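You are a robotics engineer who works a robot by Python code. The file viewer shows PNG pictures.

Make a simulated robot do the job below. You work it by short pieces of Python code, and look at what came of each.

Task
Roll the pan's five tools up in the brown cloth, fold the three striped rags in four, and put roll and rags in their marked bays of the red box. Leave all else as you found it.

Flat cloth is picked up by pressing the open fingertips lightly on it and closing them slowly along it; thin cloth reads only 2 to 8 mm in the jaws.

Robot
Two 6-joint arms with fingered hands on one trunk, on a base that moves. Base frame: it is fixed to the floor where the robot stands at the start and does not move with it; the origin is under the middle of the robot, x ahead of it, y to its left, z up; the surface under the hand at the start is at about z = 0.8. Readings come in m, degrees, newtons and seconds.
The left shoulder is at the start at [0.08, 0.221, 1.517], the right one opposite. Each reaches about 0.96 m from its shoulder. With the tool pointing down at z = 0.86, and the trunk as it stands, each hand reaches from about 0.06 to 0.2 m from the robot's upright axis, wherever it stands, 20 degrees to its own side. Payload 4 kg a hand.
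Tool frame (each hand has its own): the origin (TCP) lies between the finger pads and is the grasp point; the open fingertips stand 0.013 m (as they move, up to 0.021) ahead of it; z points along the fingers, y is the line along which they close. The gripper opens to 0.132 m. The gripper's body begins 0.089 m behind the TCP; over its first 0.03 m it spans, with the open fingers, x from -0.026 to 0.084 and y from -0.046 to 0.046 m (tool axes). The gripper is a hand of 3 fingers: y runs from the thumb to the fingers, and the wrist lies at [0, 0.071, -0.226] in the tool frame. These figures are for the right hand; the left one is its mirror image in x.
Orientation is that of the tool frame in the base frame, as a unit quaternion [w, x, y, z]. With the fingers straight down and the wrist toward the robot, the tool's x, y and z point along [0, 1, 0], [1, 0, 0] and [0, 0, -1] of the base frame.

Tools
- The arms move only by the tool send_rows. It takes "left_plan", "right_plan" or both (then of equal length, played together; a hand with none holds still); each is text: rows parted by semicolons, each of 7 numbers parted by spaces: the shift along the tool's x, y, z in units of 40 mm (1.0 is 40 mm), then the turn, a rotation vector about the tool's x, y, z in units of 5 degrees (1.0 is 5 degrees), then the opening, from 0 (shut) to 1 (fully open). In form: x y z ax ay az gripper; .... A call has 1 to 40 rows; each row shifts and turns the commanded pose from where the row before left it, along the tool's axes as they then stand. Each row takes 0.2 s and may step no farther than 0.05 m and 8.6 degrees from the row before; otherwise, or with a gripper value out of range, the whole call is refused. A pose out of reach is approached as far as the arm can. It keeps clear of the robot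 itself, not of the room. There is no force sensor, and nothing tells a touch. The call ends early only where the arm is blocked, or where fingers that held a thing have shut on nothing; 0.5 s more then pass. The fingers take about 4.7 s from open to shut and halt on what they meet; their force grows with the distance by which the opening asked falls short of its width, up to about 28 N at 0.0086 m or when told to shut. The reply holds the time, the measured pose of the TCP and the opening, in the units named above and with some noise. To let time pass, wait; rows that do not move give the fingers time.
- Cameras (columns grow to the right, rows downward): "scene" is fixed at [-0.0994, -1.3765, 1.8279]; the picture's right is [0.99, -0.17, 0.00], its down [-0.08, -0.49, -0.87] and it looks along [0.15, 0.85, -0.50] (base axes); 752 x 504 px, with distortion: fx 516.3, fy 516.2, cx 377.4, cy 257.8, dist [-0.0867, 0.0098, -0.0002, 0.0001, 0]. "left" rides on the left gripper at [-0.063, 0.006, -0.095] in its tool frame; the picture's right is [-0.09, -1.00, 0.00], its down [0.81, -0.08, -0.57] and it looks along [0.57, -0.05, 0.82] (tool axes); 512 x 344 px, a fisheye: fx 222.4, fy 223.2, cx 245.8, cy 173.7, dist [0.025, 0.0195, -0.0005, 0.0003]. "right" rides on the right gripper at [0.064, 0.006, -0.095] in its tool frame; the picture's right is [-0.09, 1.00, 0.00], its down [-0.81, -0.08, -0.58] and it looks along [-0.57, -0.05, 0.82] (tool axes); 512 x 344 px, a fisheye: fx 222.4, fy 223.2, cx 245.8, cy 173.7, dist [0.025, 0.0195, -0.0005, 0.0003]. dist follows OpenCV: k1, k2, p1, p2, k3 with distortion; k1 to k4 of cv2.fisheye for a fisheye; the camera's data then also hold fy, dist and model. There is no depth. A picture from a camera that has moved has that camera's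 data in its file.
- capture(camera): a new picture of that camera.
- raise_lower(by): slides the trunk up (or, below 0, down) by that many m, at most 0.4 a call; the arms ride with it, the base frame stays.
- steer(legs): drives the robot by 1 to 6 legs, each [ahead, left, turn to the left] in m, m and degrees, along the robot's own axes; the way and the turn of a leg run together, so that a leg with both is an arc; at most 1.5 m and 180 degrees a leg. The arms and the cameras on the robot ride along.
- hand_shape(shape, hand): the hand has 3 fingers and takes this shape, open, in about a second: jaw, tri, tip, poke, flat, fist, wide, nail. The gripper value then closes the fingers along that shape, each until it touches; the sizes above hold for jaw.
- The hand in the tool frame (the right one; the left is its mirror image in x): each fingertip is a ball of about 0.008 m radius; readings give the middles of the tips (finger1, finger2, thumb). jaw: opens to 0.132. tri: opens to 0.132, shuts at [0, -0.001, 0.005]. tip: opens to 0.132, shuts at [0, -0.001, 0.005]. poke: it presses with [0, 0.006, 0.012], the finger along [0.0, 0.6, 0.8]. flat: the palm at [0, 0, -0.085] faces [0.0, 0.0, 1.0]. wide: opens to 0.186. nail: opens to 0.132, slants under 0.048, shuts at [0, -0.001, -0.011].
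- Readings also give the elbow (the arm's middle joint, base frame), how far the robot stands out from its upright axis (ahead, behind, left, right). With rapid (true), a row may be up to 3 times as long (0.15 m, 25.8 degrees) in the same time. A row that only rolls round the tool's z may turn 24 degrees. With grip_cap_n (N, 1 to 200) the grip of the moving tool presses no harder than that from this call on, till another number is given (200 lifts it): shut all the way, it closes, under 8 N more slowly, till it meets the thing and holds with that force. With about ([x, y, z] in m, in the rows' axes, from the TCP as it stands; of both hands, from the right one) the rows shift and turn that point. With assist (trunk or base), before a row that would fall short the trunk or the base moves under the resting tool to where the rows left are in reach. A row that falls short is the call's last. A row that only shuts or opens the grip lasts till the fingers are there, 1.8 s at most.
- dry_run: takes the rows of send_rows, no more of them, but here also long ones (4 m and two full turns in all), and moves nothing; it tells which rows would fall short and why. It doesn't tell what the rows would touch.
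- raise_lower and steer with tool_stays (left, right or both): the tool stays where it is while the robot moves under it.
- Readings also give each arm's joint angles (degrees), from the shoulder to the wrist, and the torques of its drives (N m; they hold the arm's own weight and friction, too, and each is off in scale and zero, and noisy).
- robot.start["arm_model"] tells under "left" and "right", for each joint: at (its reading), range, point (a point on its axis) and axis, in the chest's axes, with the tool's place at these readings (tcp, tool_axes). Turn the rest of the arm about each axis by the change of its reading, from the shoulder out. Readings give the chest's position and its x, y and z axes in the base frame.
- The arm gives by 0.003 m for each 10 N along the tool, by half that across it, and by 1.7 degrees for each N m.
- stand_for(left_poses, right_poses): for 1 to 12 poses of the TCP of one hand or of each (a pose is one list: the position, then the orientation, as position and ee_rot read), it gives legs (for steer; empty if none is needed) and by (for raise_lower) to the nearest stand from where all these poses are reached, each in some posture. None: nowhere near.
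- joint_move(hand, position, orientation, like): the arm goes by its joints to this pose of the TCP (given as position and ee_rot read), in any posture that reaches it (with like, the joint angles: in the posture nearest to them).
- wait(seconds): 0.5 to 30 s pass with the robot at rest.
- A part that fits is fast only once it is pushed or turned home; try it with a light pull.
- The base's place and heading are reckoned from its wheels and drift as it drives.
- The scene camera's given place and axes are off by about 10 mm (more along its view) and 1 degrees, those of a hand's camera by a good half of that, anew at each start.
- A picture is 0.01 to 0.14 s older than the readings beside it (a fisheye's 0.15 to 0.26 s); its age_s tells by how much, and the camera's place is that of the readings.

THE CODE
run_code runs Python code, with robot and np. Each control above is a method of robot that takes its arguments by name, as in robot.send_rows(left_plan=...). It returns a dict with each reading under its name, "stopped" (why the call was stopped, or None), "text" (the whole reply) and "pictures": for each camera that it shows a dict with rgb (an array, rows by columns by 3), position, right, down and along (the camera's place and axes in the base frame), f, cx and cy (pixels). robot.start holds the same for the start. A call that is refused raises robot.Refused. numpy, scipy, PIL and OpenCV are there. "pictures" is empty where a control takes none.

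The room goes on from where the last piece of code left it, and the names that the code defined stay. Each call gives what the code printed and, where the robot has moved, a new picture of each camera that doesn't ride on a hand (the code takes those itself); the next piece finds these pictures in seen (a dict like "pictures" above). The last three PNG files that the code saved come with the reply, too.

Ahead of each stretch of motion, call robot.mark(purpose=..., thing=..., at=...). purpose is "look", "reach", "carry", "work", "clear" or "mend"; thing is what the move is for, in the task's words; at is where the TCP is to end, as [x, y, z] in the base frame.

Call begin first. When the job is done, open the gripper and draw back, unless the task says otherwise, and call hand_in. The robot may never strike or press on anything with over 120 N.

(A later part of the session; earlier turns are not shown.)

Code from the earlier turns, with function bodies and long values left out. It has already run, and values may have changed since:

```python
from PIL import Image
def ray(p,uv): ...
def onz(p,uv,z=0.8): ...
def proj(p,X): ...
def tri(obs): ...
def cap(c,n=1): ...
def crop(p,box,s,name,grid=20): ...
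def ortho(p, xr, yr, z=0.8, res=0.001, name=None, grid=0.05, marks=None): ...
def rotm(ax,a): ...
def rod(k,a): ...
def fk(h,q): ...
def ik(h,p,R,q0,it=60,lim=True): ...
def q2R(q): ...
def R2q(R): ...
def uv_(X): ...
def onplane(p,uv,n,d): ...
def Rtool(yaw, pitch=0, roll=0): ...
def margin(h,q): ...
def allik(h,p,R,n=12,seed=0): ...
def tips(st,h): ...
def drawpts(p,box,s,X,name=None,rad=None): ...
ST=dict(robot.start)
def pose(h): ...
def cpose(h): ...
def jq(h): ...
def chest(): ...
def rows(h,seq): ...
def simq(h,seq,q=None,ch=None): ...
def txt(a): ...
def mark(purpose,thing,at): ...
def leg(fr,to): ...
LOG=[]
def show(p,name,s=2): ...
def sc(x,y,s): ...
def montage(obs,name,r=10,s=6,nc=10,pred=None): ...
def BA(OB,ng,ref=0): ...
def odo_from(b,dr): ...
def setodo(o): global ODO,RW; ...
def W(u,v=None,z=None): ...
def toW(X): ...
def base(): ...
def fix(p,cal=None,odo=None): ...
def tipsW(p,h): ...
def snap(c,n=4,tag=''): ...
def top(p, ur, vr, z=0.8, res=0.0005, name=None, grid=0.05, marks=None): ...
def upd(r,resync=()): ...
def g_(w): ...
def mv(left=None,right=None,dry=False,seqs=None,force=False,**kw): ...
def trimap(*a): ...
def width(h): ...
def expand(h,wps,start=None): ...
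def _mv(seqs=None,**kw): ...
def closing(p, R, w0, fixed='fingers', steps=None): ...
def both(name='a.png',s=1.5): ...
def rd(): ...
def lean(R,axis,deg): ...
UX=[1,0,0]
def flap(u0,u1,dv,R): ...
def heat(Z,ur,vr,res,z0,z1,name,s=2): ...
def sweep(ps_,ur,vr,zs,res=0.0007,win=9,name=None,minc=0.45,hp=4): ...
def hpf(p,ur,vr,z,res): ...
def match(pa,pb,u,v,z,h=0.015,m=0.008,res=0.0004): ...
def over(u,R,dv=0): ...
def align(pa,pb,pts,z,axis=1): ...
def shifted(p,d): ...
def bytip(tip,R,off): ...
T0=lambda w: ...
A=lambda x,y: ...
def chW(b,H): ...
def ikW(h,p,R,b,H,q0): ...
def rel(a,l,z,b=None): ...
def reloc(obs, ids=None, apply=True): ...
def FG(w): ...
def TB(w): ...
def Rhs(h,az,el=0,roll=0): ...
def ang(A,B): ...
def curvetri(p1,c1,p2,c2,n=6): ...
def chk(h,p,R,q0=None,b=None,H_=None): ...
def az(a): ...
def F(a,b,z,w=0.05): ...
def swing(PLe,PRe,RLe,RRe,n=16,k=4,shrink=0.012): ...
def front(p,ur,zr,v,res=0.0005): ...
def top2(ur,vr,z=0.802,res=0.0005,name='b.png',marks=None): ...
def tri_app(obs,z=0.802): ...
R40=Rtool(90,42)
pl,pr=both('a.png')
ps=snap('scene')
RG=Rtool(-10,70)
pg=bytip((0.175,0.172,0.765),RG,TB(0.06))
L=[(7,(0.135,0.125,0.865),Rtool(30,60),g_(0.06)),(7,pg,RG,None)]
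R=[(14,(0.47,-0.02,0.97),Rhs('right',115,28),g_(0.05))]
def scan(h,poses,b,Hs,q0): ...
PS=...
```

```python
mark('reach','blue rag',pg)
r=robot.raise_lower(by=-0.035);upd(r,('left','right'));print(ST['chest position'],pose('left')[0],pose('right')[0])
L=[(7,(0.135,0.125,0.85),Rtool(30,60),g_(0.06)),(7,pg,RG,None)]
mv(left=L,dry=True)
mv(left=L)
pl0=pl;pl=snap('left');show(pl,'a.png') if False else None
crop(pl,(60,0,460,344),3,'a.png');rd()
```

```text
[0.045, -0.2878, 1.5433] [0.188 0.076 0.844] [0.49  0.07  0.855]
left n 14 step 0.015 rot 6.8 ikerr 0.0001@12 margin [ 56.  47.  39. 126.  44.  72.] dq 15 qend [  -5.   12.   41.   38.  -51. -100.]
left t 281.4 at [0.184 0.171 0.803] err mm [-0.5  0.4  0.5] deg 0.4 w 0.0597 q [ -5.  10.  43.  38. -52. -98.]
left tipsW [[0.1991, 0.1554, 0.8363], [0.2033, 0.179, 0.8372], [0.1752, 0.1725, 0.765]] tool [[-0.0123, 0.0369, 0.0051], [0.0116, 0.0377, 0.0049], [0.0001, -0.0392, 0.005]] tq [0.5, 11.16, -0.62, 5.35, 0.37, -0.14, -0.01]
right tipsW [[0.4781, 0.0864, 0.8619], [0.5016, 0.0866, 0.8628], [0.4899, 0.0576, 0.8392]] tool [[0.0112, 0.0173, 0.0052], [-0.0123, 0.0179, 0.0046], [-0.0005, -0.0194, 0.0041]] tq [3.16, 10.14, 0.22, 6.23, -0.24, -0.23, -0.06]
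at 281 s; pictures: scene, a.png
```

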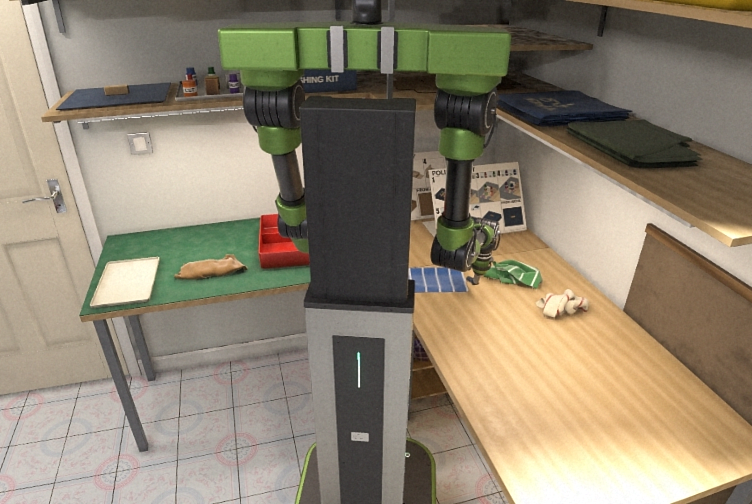

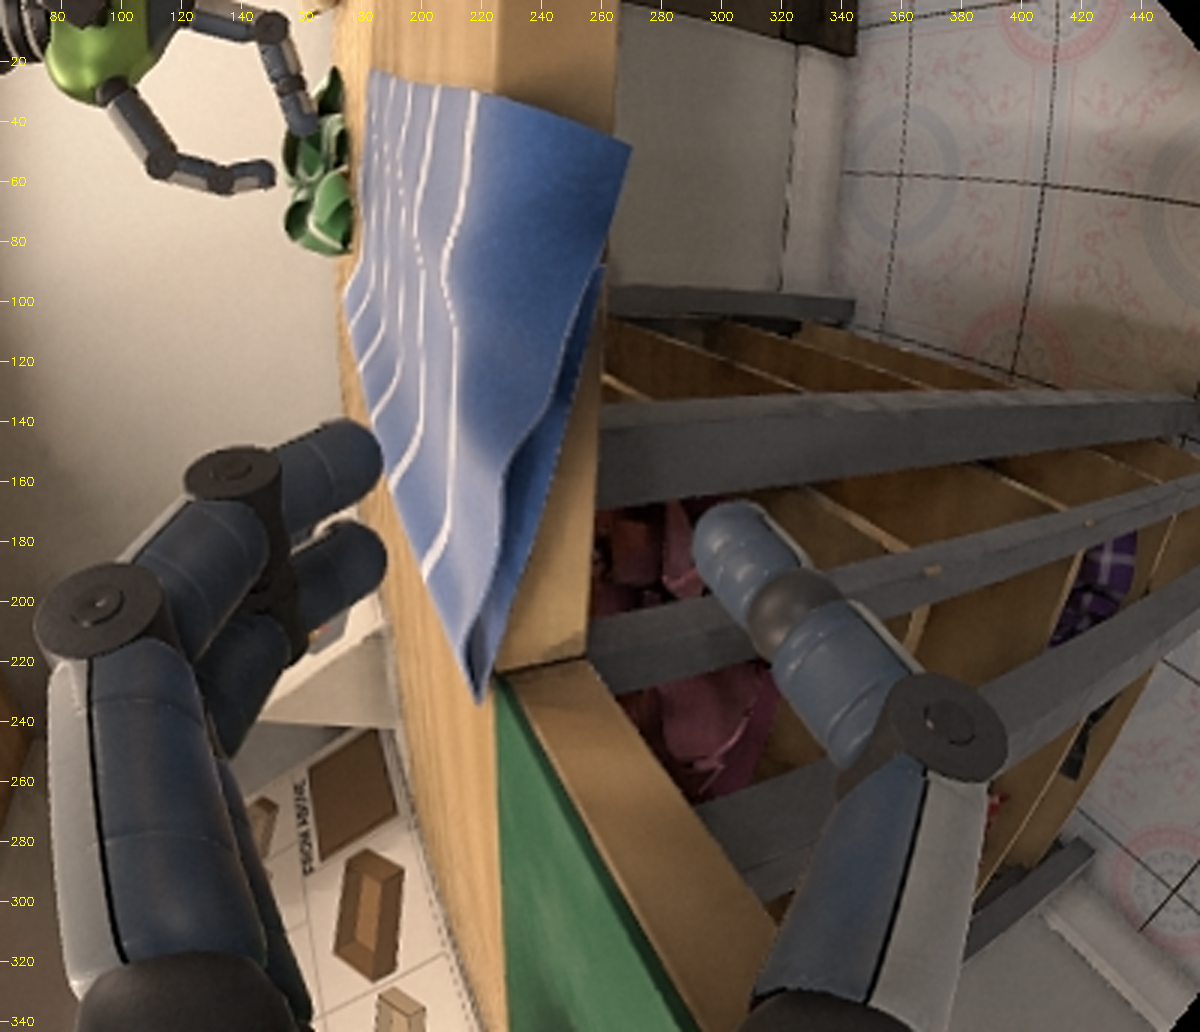

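```python
print(pl['position'])
for nm,uv in [('bot',(260,87)),('bot',(250,130)),('bot',(243,155)),('bot',(235,182)),('top',(270,48)),('top',(243,137)),('top',(228,158)),('top',(226,185)),('tabletop edge',(226,10)),('table bottom',(257,180))]:
    print(nm,uv,[onplane(pl,[uv],UX,u)[0].round(3).tolist() for u in(0.205,0.212,0.22,0.229)])
top(pl0,(0.17,0.30),(0.06,0.27),0.802,0.00025,'b.png',0.01);
```

```text
[0.083 0.113 0.839]
bot (260, 87) [[0.205, 0.122, 0.783], [0.212, 0.123, 0.78], [0.22, 0.124, 0.776], [0.229, 0.124, 0.772]]
bot (250, 130) [[0.205, 0.149, 0.788], [0.212, 0.151, 0.786], [0.22, 0.153, 0.782], [0.229, 0.156, 0.779]]
bot (243, 155) [[0.205, 0.165, 0.793], [0.212, 0.167, 0.79], [0.22, 0.171, 0.787], [0.229, 0.175, 0.783]]
bot (235, 182) [[0.205, 0.183, 0.798], [0.212, 0.187, 0.795], [0.22, 0.191, 0.793], [0.229, 0.197, 0.79]]
top (270, 48) [[0.205, 0.099, 0.778], [0.212, 0.098, 0.774], [0.22, 0.097, 0.77], [0.229, 0.096, 0.766]]
top (243, 137) [[0.205, 0.153, 0.793], [0.212, 0.155, 0.79], [0.22, 0.158, 0.787], [0.229, 0.16, 0.784]]
top (228, 158) [[0.205, 0.165, 0.802], [0.212, 0.168, 0.8], [0.22, 0.172, 0.798], [0.229, 0.176, 0.795]]
top (226, 185) [[0.205, 0.184, 0.804], [0.212, 0.188, 0.802], [0.22, 0.193, 0.8], [0.229, 0.198, 0.797]]
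tabletop edge (226, 10) [[0.205, 0.079, 0.805], [0.212, 0.078, 0.803], [0.22, 0.075, 0.801], [0.229, 0.073, 0.798]]
table bottom (257, 180) [[0.205, 0.184, 0.782], [0.212, 0.188, 0.779], [0.22, 0.193, 0.775], [0.229, 0.198, 0.771]]
at 281 s; pictures: b.png
```

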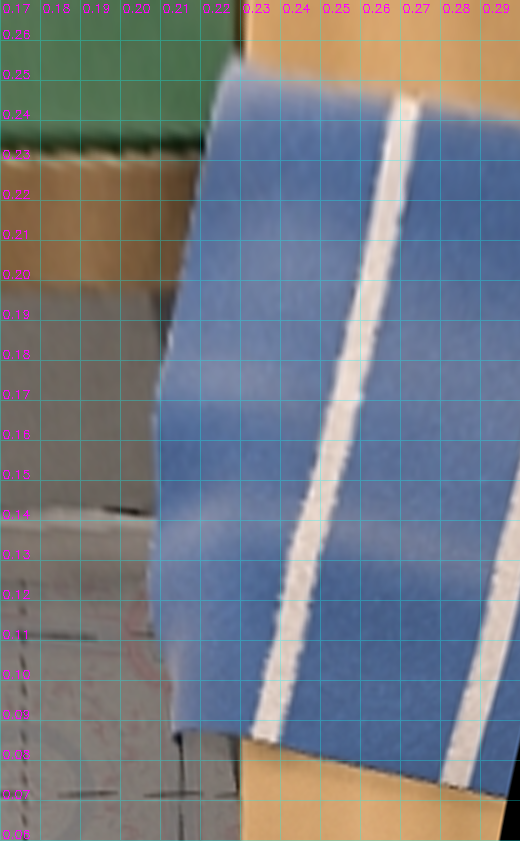

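```python
vg=0.163
mark('reach','blue rag',bytip((0.2225,vg,0.803),RG,TB(-0.005)))
L=[(4,bytip((0.217,vg,0.768),RG,TB(0.056)),RG,g_(0.056)),(6,bytip((0.2205,vg,0.793),RG,TB(0.022)),RG,g_(0.022))]
mv(left=L)
pl=snap('left');crop(pl,(140,40,380,280),4,'a.png');rd()
```

```text
left t 285.1 at [0.223 0.163 0.813] err mm [-1.   0.1  0. ] deg 0.1 w 0.0215 q [-11.  11.  44.  37. -50. -92.]
left tipsW [[0.2307, 0.1488, 0.8295], [0.2362, 0.1719, 0.8292], [0.2199, 0.1632, 0.7933]] tool [[-0.0122, 0.0189, 0.0042], [0.0115, 0.0191, 0.0056], [0.0001, -0.0196, 0.0043]] tq [-0.01, 11.46, -0.65, 6.6, 0.74, -0.06, 0.02]
right tipsW [[0.4781, 0.0867, 0.8617], [0.5016, 0.0869, 0.8626], [0.4899, 0.0579, 0.839]] tool [[0.0112, 0.0173, 0.0052], [-0.0123, 0.0179, 0.0046], [-0.0005, -0.0194, 0.0041]] tq [3.24, 9.43, 0.07, 6.29, -0.21, -0.22, -0.04]
at 285 s; pictures: scene, a.png
```

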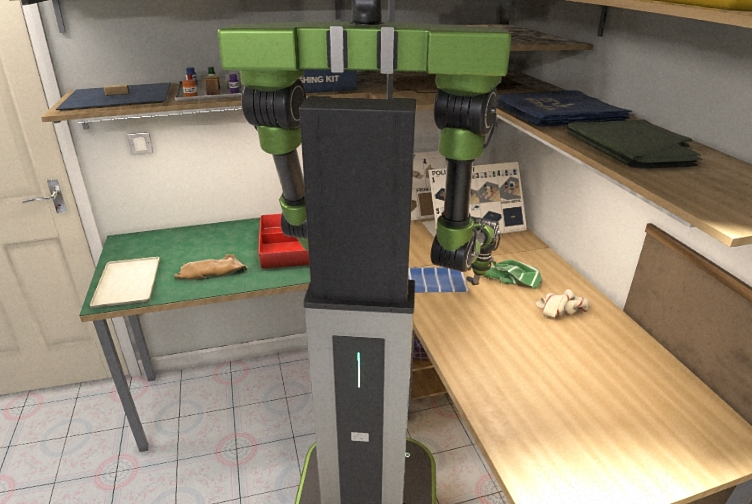

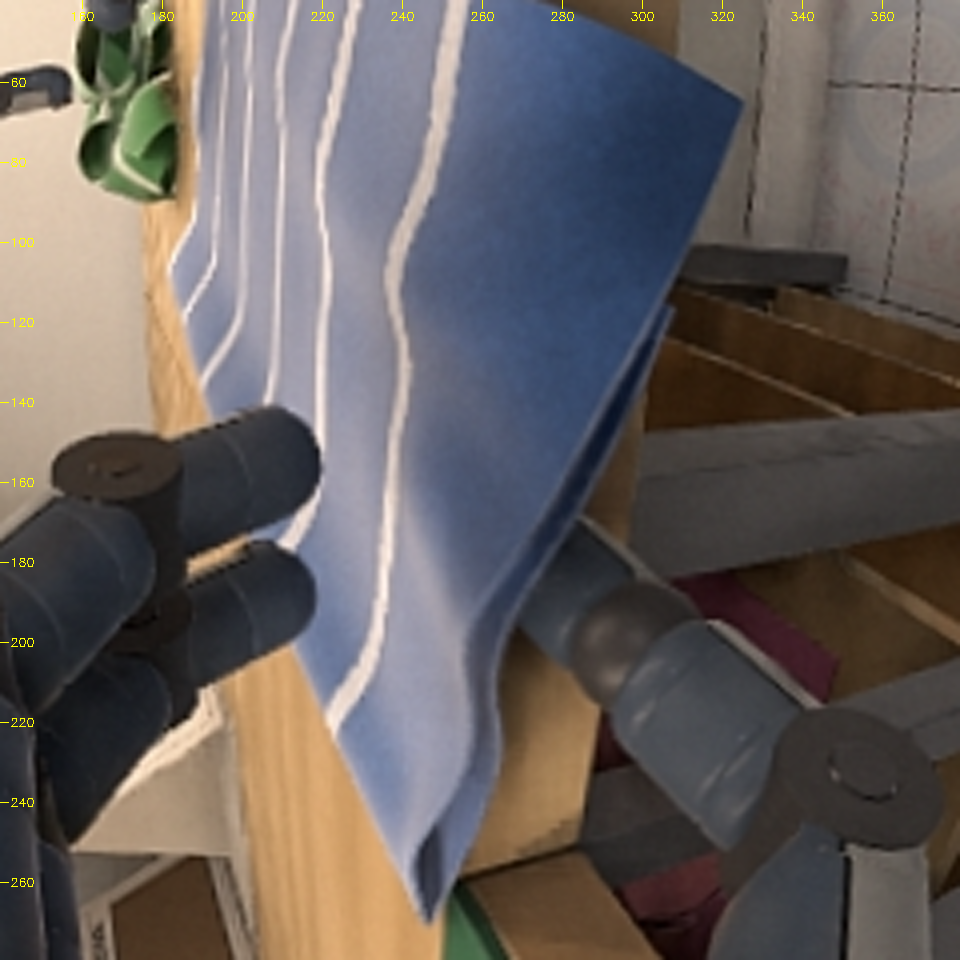

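```python
pA=fix(LOG[pl['id']-1]) if LOG[pl['id']-1]['cam']=='left' else None
print([ (q['id'],q['cam']) for q in LOG[-5:]])
print('top',tri([(pA,(270,48)),(pl,(325,65))]))
print('top',tri([(pl0,proj(pl0,[[0.2135,0.086,0.802]])[0]),(pl,(325,65))]))
print('bot',tri([(pA,(260,87)),(pl,(307,116.5))]))
print('fold',tri([(pA,(219,234)),(pl,(247,270))]))
crop(pl,(280,50,340,170),8,'b.png');
```

```text
[(143, 'left'), (144, 'right'), (145, 'scene'), (146, 'left'), (147, 'left')]
top (array([0.207, 0.099, 0.777]), [array([-0.1,  0.5]), array([ 0.2, -0.6])])
top (array([0.208, 0.1  , 0.777]), [array([1.3, 0.6]), array([-1.7,  1.9])])
bot (array([0.21 , 0.124, 0.781]), [array([-1.2,  2. ]), array([ 1.5, -2.4])])
fold (array([0.222, 0.24 , 0.805]), [array([ 0.7, -0.5]), array([-0.7,  0.6])])
at 285 s; pictures: b.png
```

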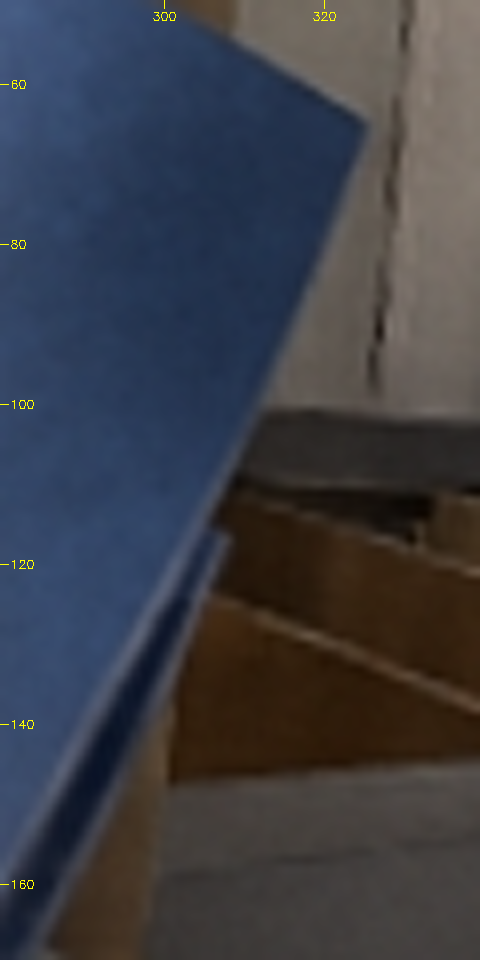

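```python
pr=snap('right');crop(pr,(80,0,340,200),5,'a.png');print(pr['position'])
top(pr,(0.38,0.56),(0.0,0.24),0.802,0.00025,'b.png',0.01);
```

```text
[0.427 0.012 0.937]
at 285 s; pictures: a.png, b.png
```

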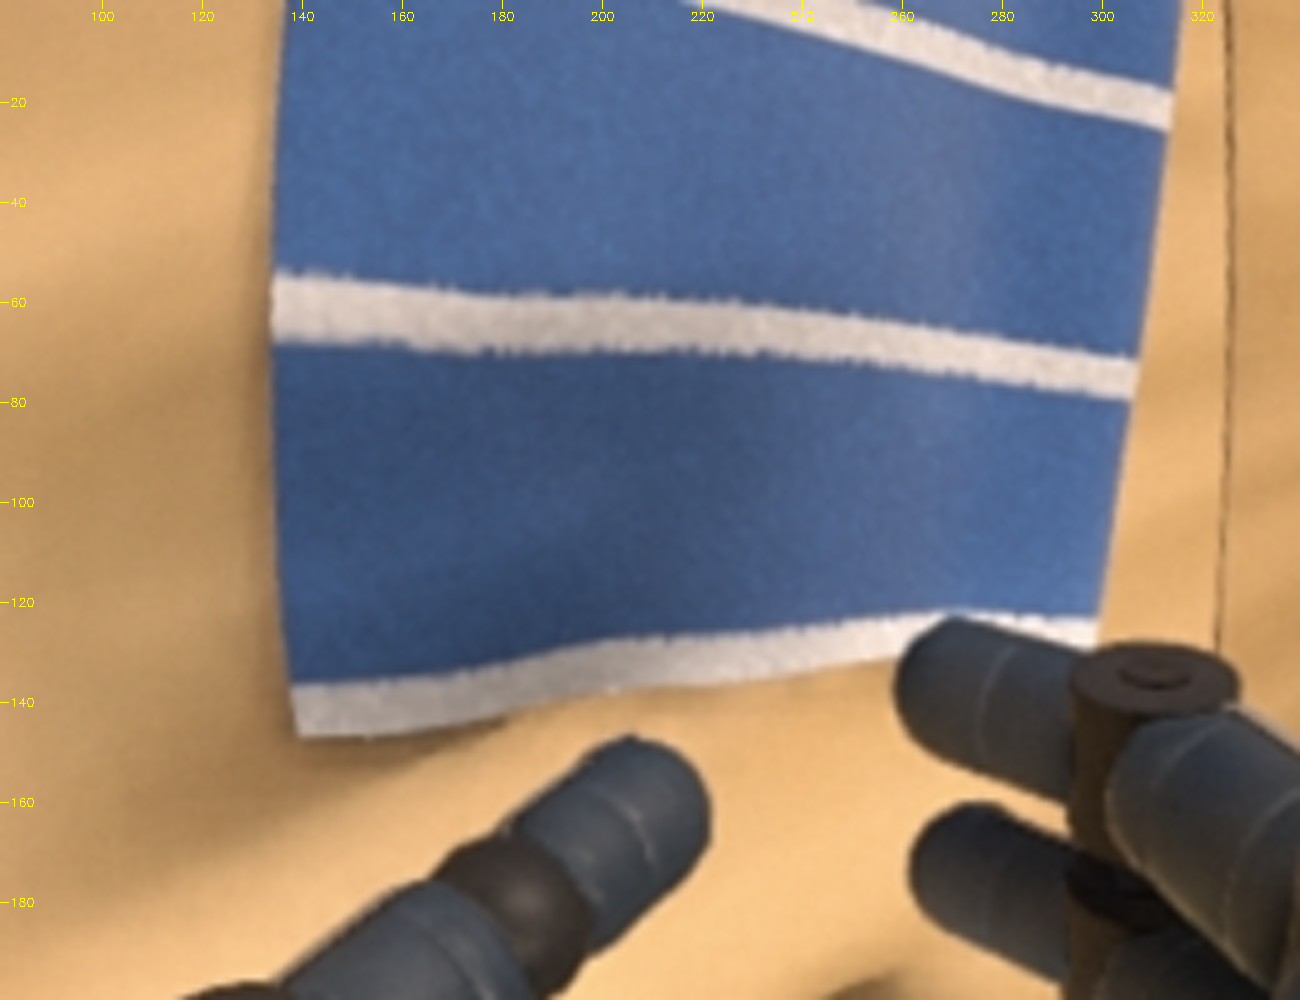

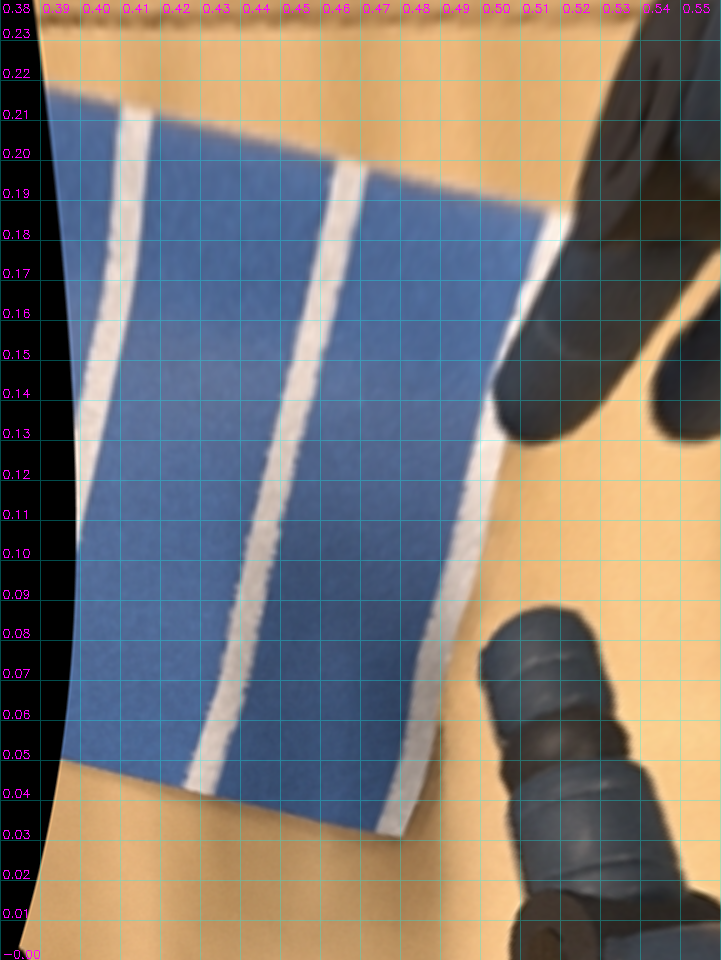

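```python
vg=0.103
mark('mend','blue rag',bytip((0.218,vg,0.803),RG,TB(-0.005)))
L=[(4,bytip((0.2175,0.158,0.767),RG,TB(0.046)),RG,g_(0.046)),(4,bytip((0.217,vg,0.765),RG,TB(0.046)),RG,None),(5,bytip((0.2175,vg,0.792),RG,TB(0.022)),RG,g_(0.022))]
mv(left=L)
pl=snap('left');crop(pl,(140,60,380,320),4,'a.png');rd()
```

```text
left t 288.3 at [0.22  0.103 0.812] err mm [-0.1  0.2  0. ] deg 0.1 w 0.0222 q [-16.   2.  56.  36. -50. -86.]
left tipsW [[0.2286, 0.0888, 0.8285], [0.234, 0.1119, 0.8282], [0.2178, 0.1032, 0.7923]] tool [[-0.0122, 0.0189, 0.0042], [0.0115, 0.0191, 0.0056], [0.0001, -0.0196, 0.0043]] tq [0.57, 7.75, -0.86, 6.32, 0.45, -0.05, 0.04]
right tipsW [[0.4783, 0.0867, 0.8616], [0.5018, 0.0869, 0.8625], [0.4901, 0.0579, 0.8389]] tool [[0.0112, 0.0173, 0.0052], [-0.0123, 0.0179, 0.0046], [-0.0005, -0.0194, 0.0041]] tq [2.74, 10.09, 0.47, 6.28, -0.15, -0.18, -0.02]
at 288 s; pictures: scene, a.png
```

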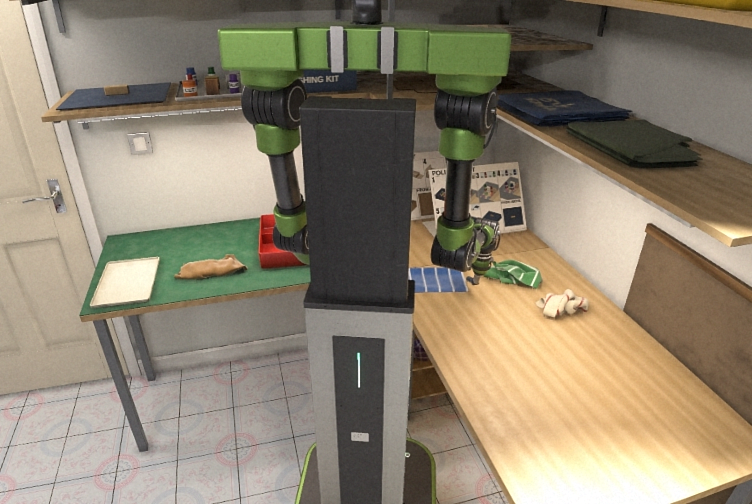

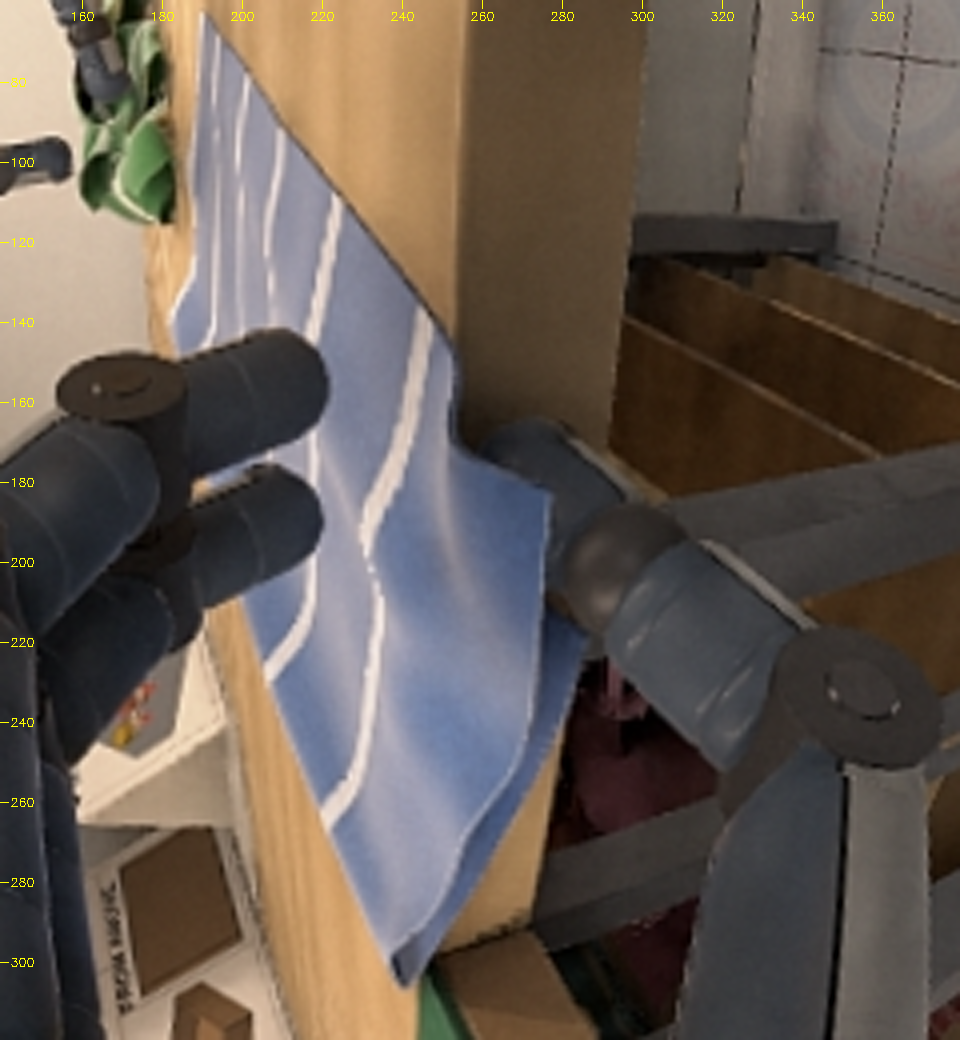

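```python
p1=bytip((0.218,0.107,0.804),RG,TB(-0.005));print(p1)
mv(left=[(6,p1,RG,0.0),(1,None,None,0.0)],grip_cap_n=20)
RT=Rtool(77,42)
pt=bytip((0.335,0.035,0.815),RT,TB(0.025));print(pt)
L=[(7,(0.238,0.128,0.875),RG,None)]
R=[(4,(0.41,0.035,0.855),Rtool(82,42),g_(0.025)),(3,pt,RT,None)]
mv(left=L,right=R,dry=True)
mv(left=L,right=R)
pl,pr=both('a.png');top2((0.15,0.55),(-0.05,0.30));rd()
```

```text
[0.216 0.107 0.811]
left t 290.4 at [0.217 0.107 0.812] err mm [ 0.1 -0.   0.4] deg 0.1 w 0.0 q [-15.   2.  56.  36. -50. -87.]
[0.338 0.048 0.832]
left n 7 step 0.013 rot 0.0 ikerr 0.0001@0 margin [ 91.  67.  55. 128.  55.  86.] dq 3 qend [-16.   1.  70.  31. -60. -78.]
right n 7 step 0.030 rot 2.1 ikerr 0.0000@5 margin [ 86.  47.  51. 163.  35. 134.] dq 9 qend [ -7. -19.  93.  -0. -72.   0.]
left t 292.5 at [0.238 0.128 0.875] err mm [-0.2 -0.2  0.1] deg 0.1 w 0.0 q [-16.   0.  70.  31. -60. -77.]
right t 292.5 at [0.338 0.048 0.833] err mm [-0.1 -0.1  0.5] deg 0.2 w 0.0238 q [ -7. -19.  94.  -0. -72.   0.]
left tipsW [[0.2423, 0.1141, 0.8769], [0.247, 0.1377, 0.8773], [0.2407, 0.1274, 0.8685]] tool [[-0.0127, 0.004, 0.0058], [0.0114, 0.0046, 0.0062], [0.0001, -0.0052, 0.005]] tq [0.41, 9.11, -0.64, 6.47, 0.6, 0.11, 0.0]
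right tipsW [[0.3303, 0.0678, 0.8438], [0.3534, 0.0631, 0.8427], [0.3351, 0.0353, 0.8155]] tool [[0.0118, 0.0205, 0.0038], [-0.0117, 0.0202, 0.005], [-0.0001, -0.0212, 0.0043]] tq [2.55, 3.84, -0.17, 5.67, -0.26, -0.02, -0.07]
at 292 s; pictures: scene, a.png, b.png
```

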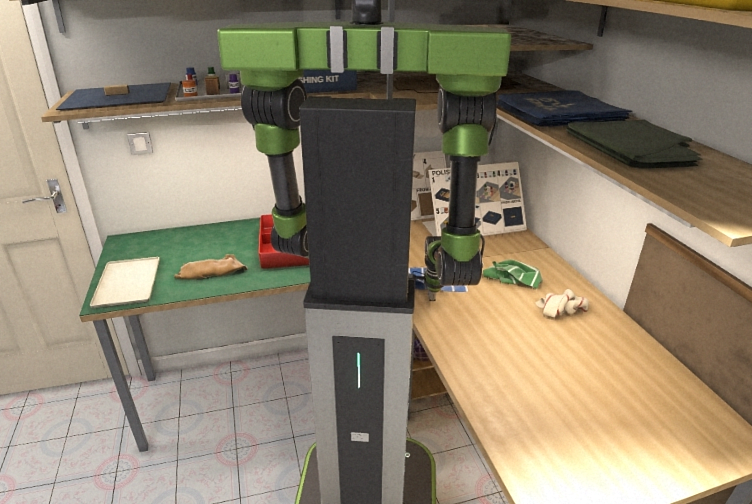

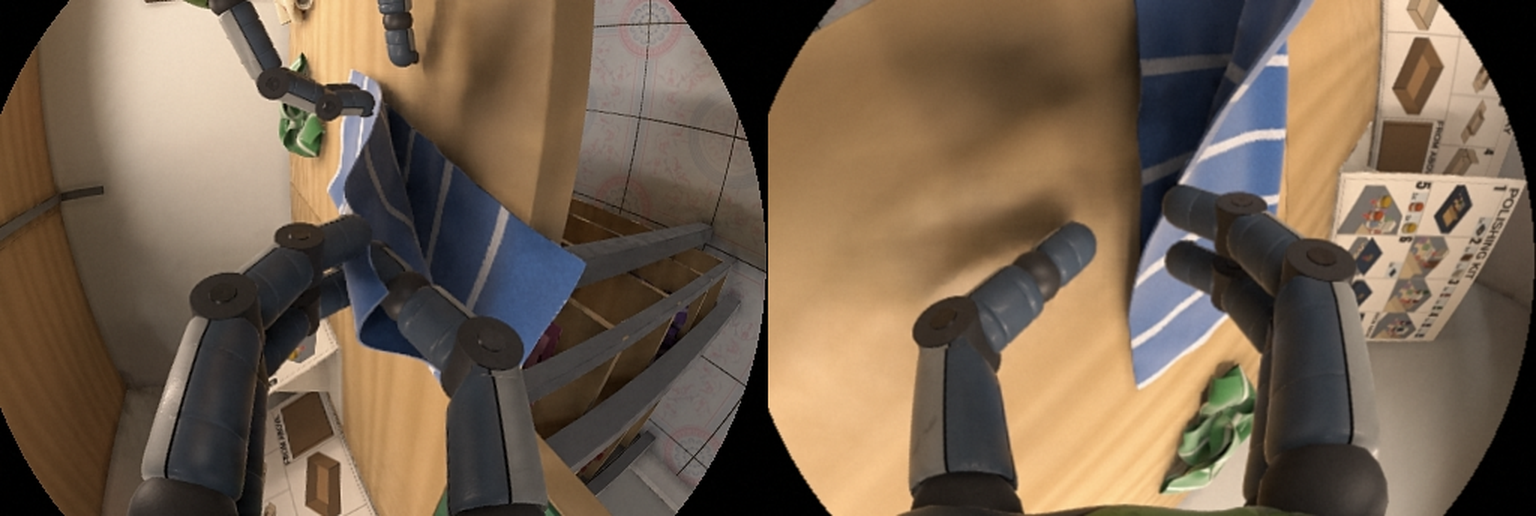

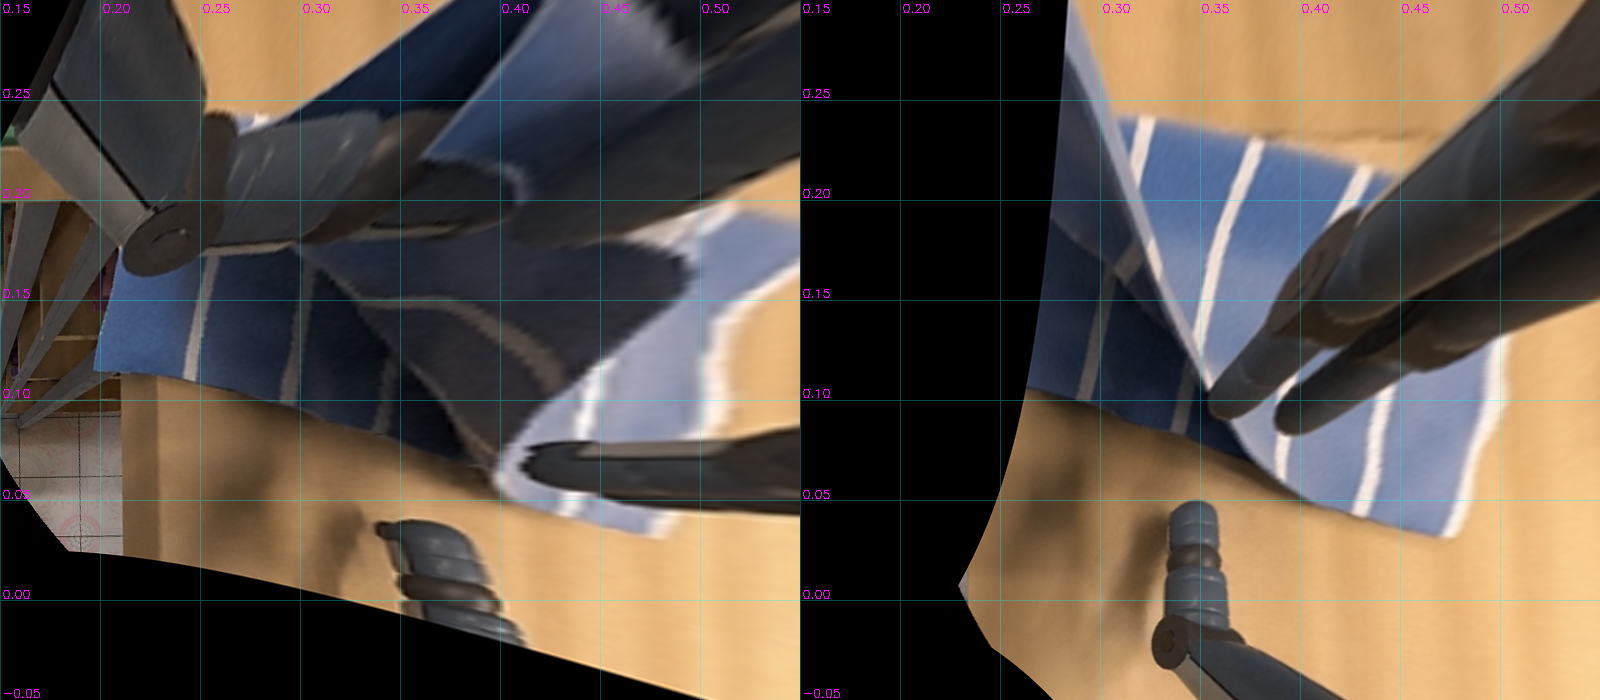

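```python
print('S3',tri_app([(pr,(0.348,0.125)),(pl,(0.427,0.106))]))
print('S2',tri_app([(pr,(0.391,0.06)),(pl,(0.399,0.06))]))
print('S1',tri_app([(pr,(0.430,0.042)),(pl,(0.432,0.042))]))
print('S0',tri_app([(pr,(0.477,0.031)),(pl,(0.483,0.031))]))
a=crop(pl,(210,35,340,175),6,'t1.jpg');b=crop(pr,(225,120,355,260),6,'t2.jpg');Image.fromarray(np.hstack([a,b])).save('b.png')
```

```text
S3 (array([0.324, 0.091, 0.837]), [array([6.3, 0.6]), array([ 3.5, -2.2])])
S2 (array([0.389, 0.06 , 0.805]), [array([1.6, 0.1]), array([ 0.8, -0.6])])
S1 (array([0.429, 0.042, 0.803]), [array([0.4, 0. ]), array([ 0.2, -0.1])])
S0 (array([0.475, 0.031, 0.804]), [array([0.9, 0.1]), array([ 0.5, -0.3])])
at 292 s; pictures: b.png
```

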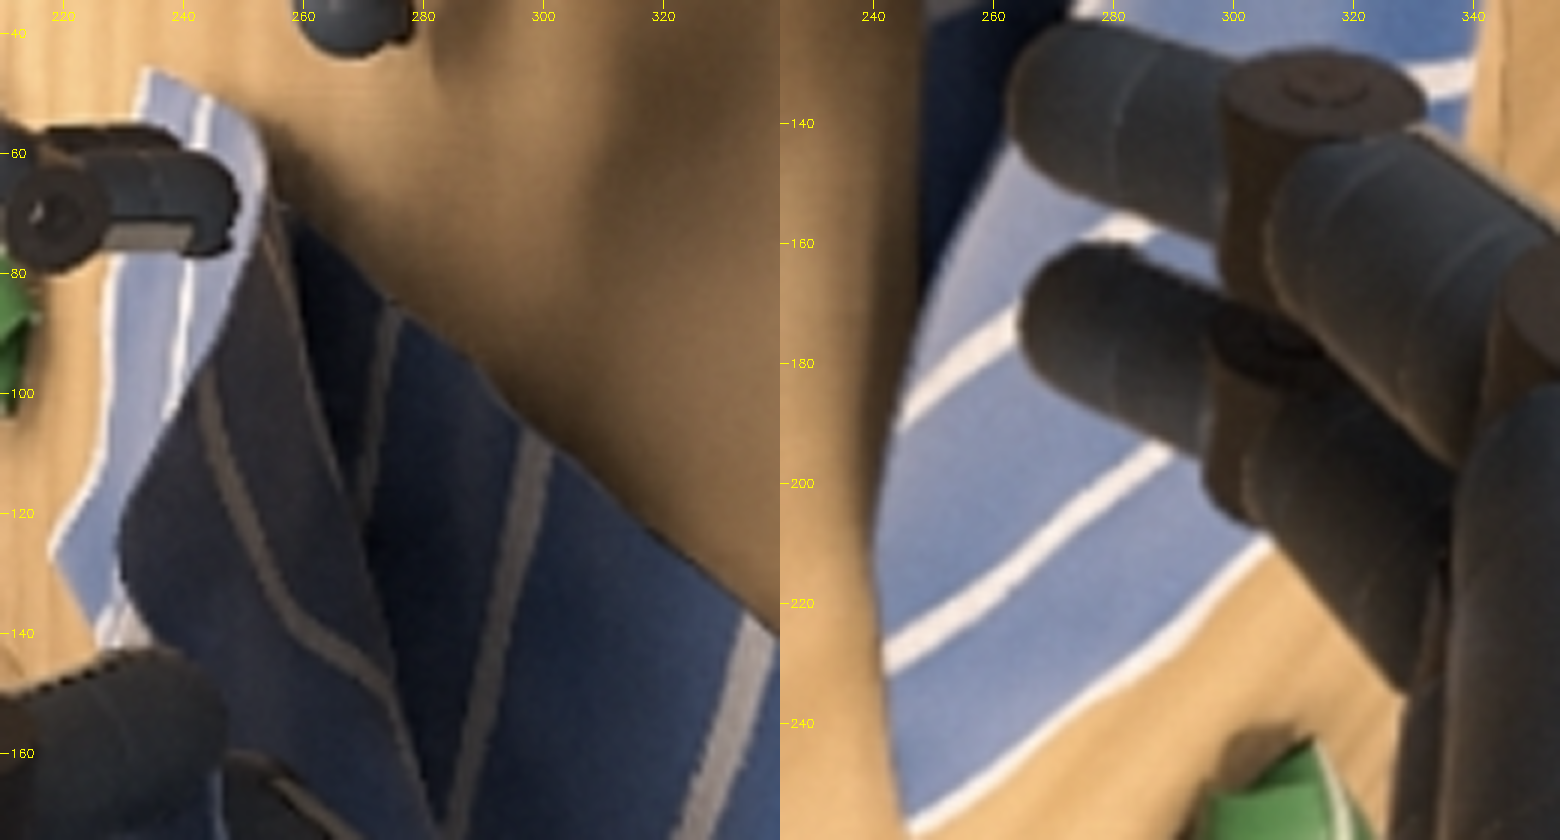

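```python
def T_(u,v,z,w): return bytip((u,v,z),RT,TB(w))
R=[(4,T_(0.326,0.108,0.8135,0.04),RT,g_(0.04)),(4,T_(0.385,0.088,0.814,0.025),RT,g_(0.025)),(4,T_(0.435,0.067,0.815,0.02),RT,g_(0.02))]
mv(right=R,dry=True)
mark('mend','blue rag',R[-1][1])
mv(right=R)
pl,pr=both('a.png');top2((0.15,0.55),(-0.05,0.30));rd()
```

```text
right n 12 step 0.027 rot 0.0 ikerr 0.0001@4 margin [ 96.  49.  55. 163.  40. 154.] dq 4 qend [ 11.  -9.  85.   1. -74. -18.]
right t 295.6 at [0.437 0.078 0.831] err mm [-0.3  0.1  0.1] deg 0.2 w 0.0203 q [ 11. -10.  86.   1. -74. -18.]
left tipsW [[0.2423, 0.1142, 0.8768], [0.247, 0.1378, 0.8773], [0.2407, 0.1275, 0.8685]] tool [[-0.0127, 0.004, 0.0058], [0.0114, 0.0046, 0.0062], [0.0001, -0.0052, 0.005]] tq [0.14, 8.38, -0.54, 6.87, 0.53, 0.13, 0.0]
right tipsW [[0.4291, 0.0964, 0.8389], [0.4534, 0.0921, 0.8389], [0.436, 0.0663, 0.8158]] tool [[0.012, 0.0172, 0.0046], [-0.0126, 0.0181, 0.0054], [-0.0014, -0.0189, 0.0032]] tq [3.04, 7.03, 0.56, 5.89, -0.46, -0.14, -0.02]
at 296 s; pictures: scene, a.png, b.png
```

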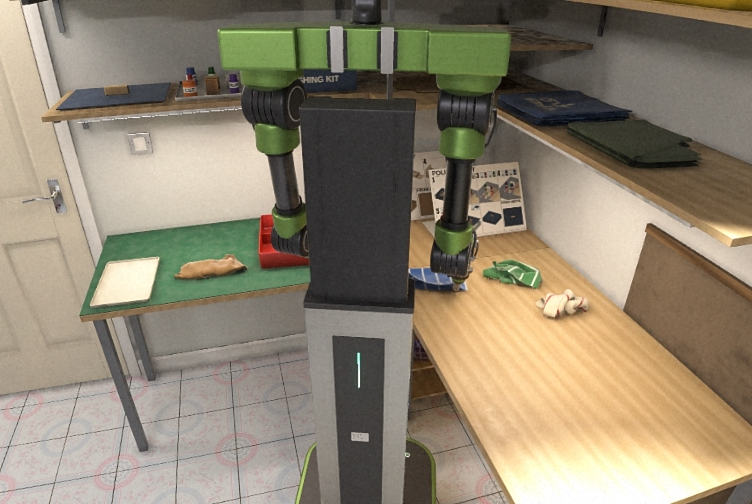

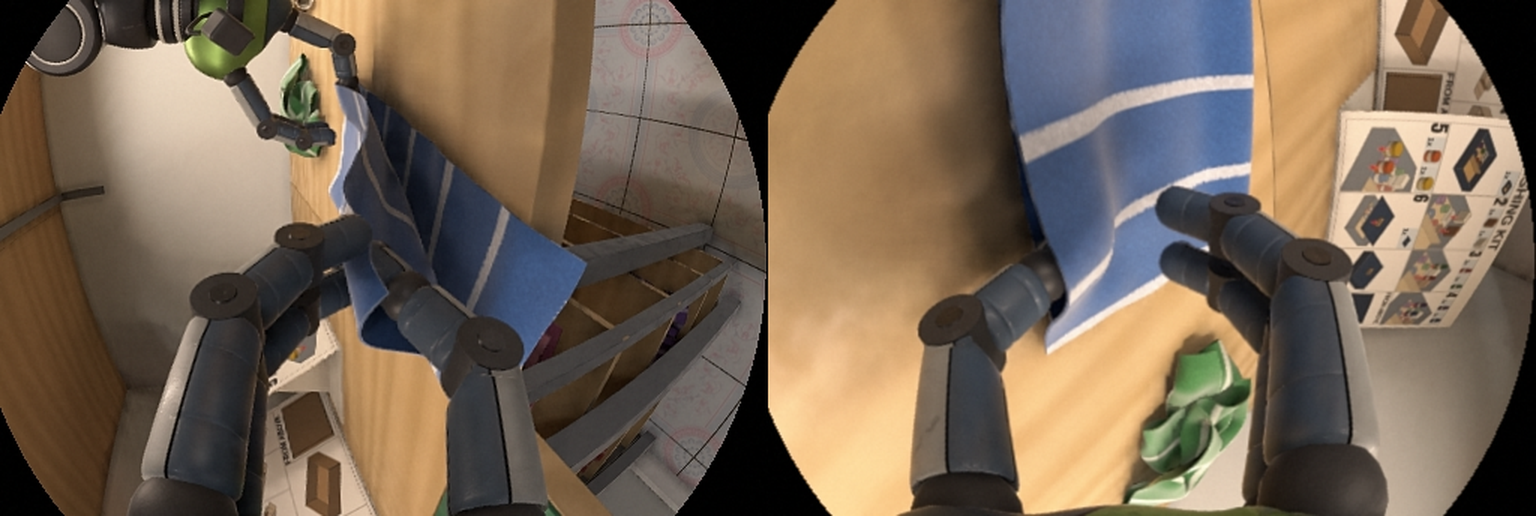

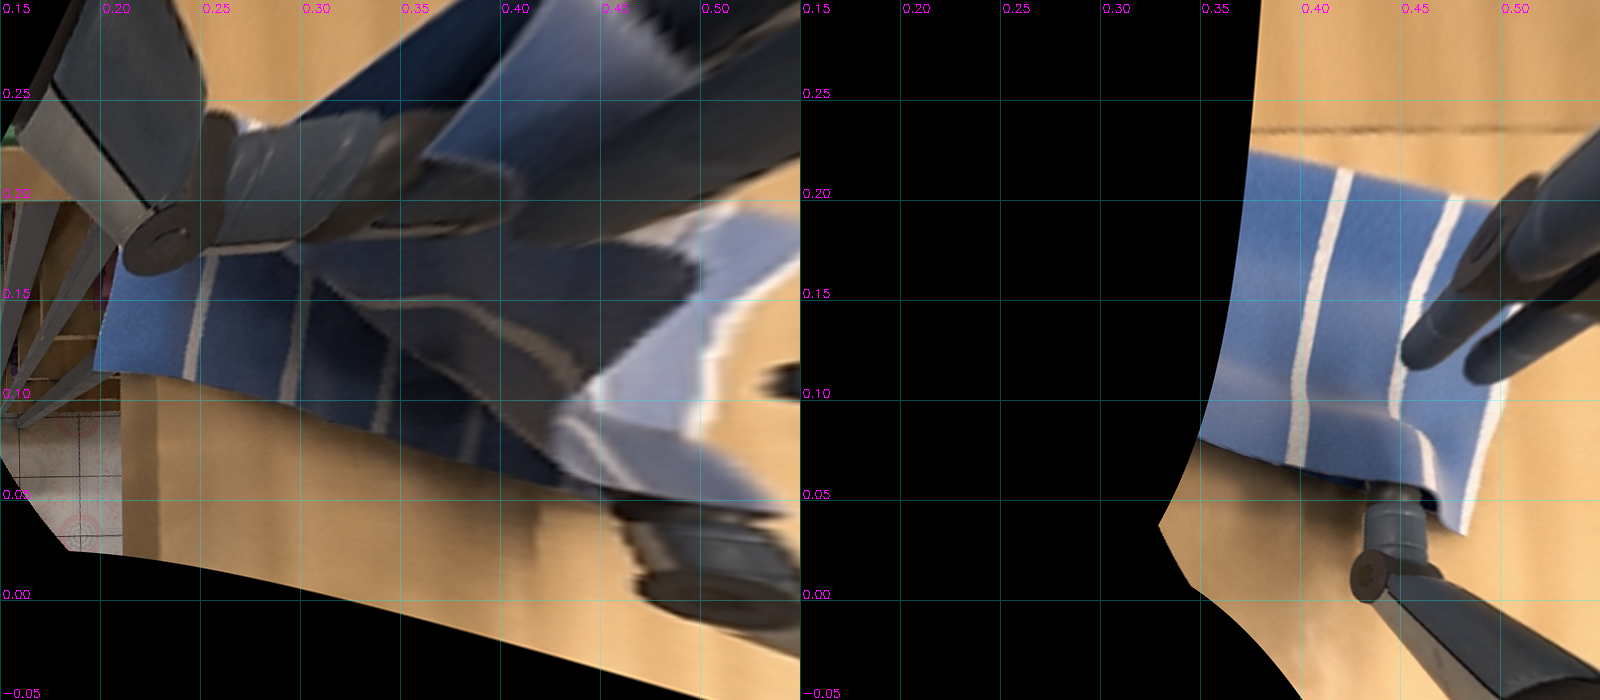

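```python
mv(right=[(4,T_(0.467,0.058,0.816,0.016),RT,g_(0.016))])
pl,pr=both('a.png');top2((0.15,0.55),(-0.05,0.30));rd();crop(pr,(130,90,330,290),5,'c.png');
```

```text
right t 297.1 at [0.469 0.068 0.83 ] err mm [-0.4  0.4 -0.3] deg 0.2 w 0.0148 q [ 17.  -8.  84.   1. -74. -24.]
left tipsW [[0.2424, 0.1142, 0.8769], [0.2471, 0.1378, 0.8773], [0.2408, 0.1275, 0.8685]] tool [[-0.0127, 0.004, 0.0058], [0.0114, 0.0046, 0.0062], [0.0001, -0.0052, 0.005]] tq [0.07, 8.41, -0.51, 6.98, 0.58, 0.12, 0.01]
right tipsW [[0.4606, 0.0857, 0.8367], [0.4846, 0.0804, 0.8367], [0.4671, 0.0584, 0.8152]] tool [[0.012, 0.0158, 0.0053], [-0.0126, 0.016, 0.0054], [-0.0005, -0.0172, 0.0044]] tq [2.69, 8.88, 0.8, 5.78, -0.31, -0.1, -0.01]
at 297 s; pictures: scene, a.png, b.png, c.png
```

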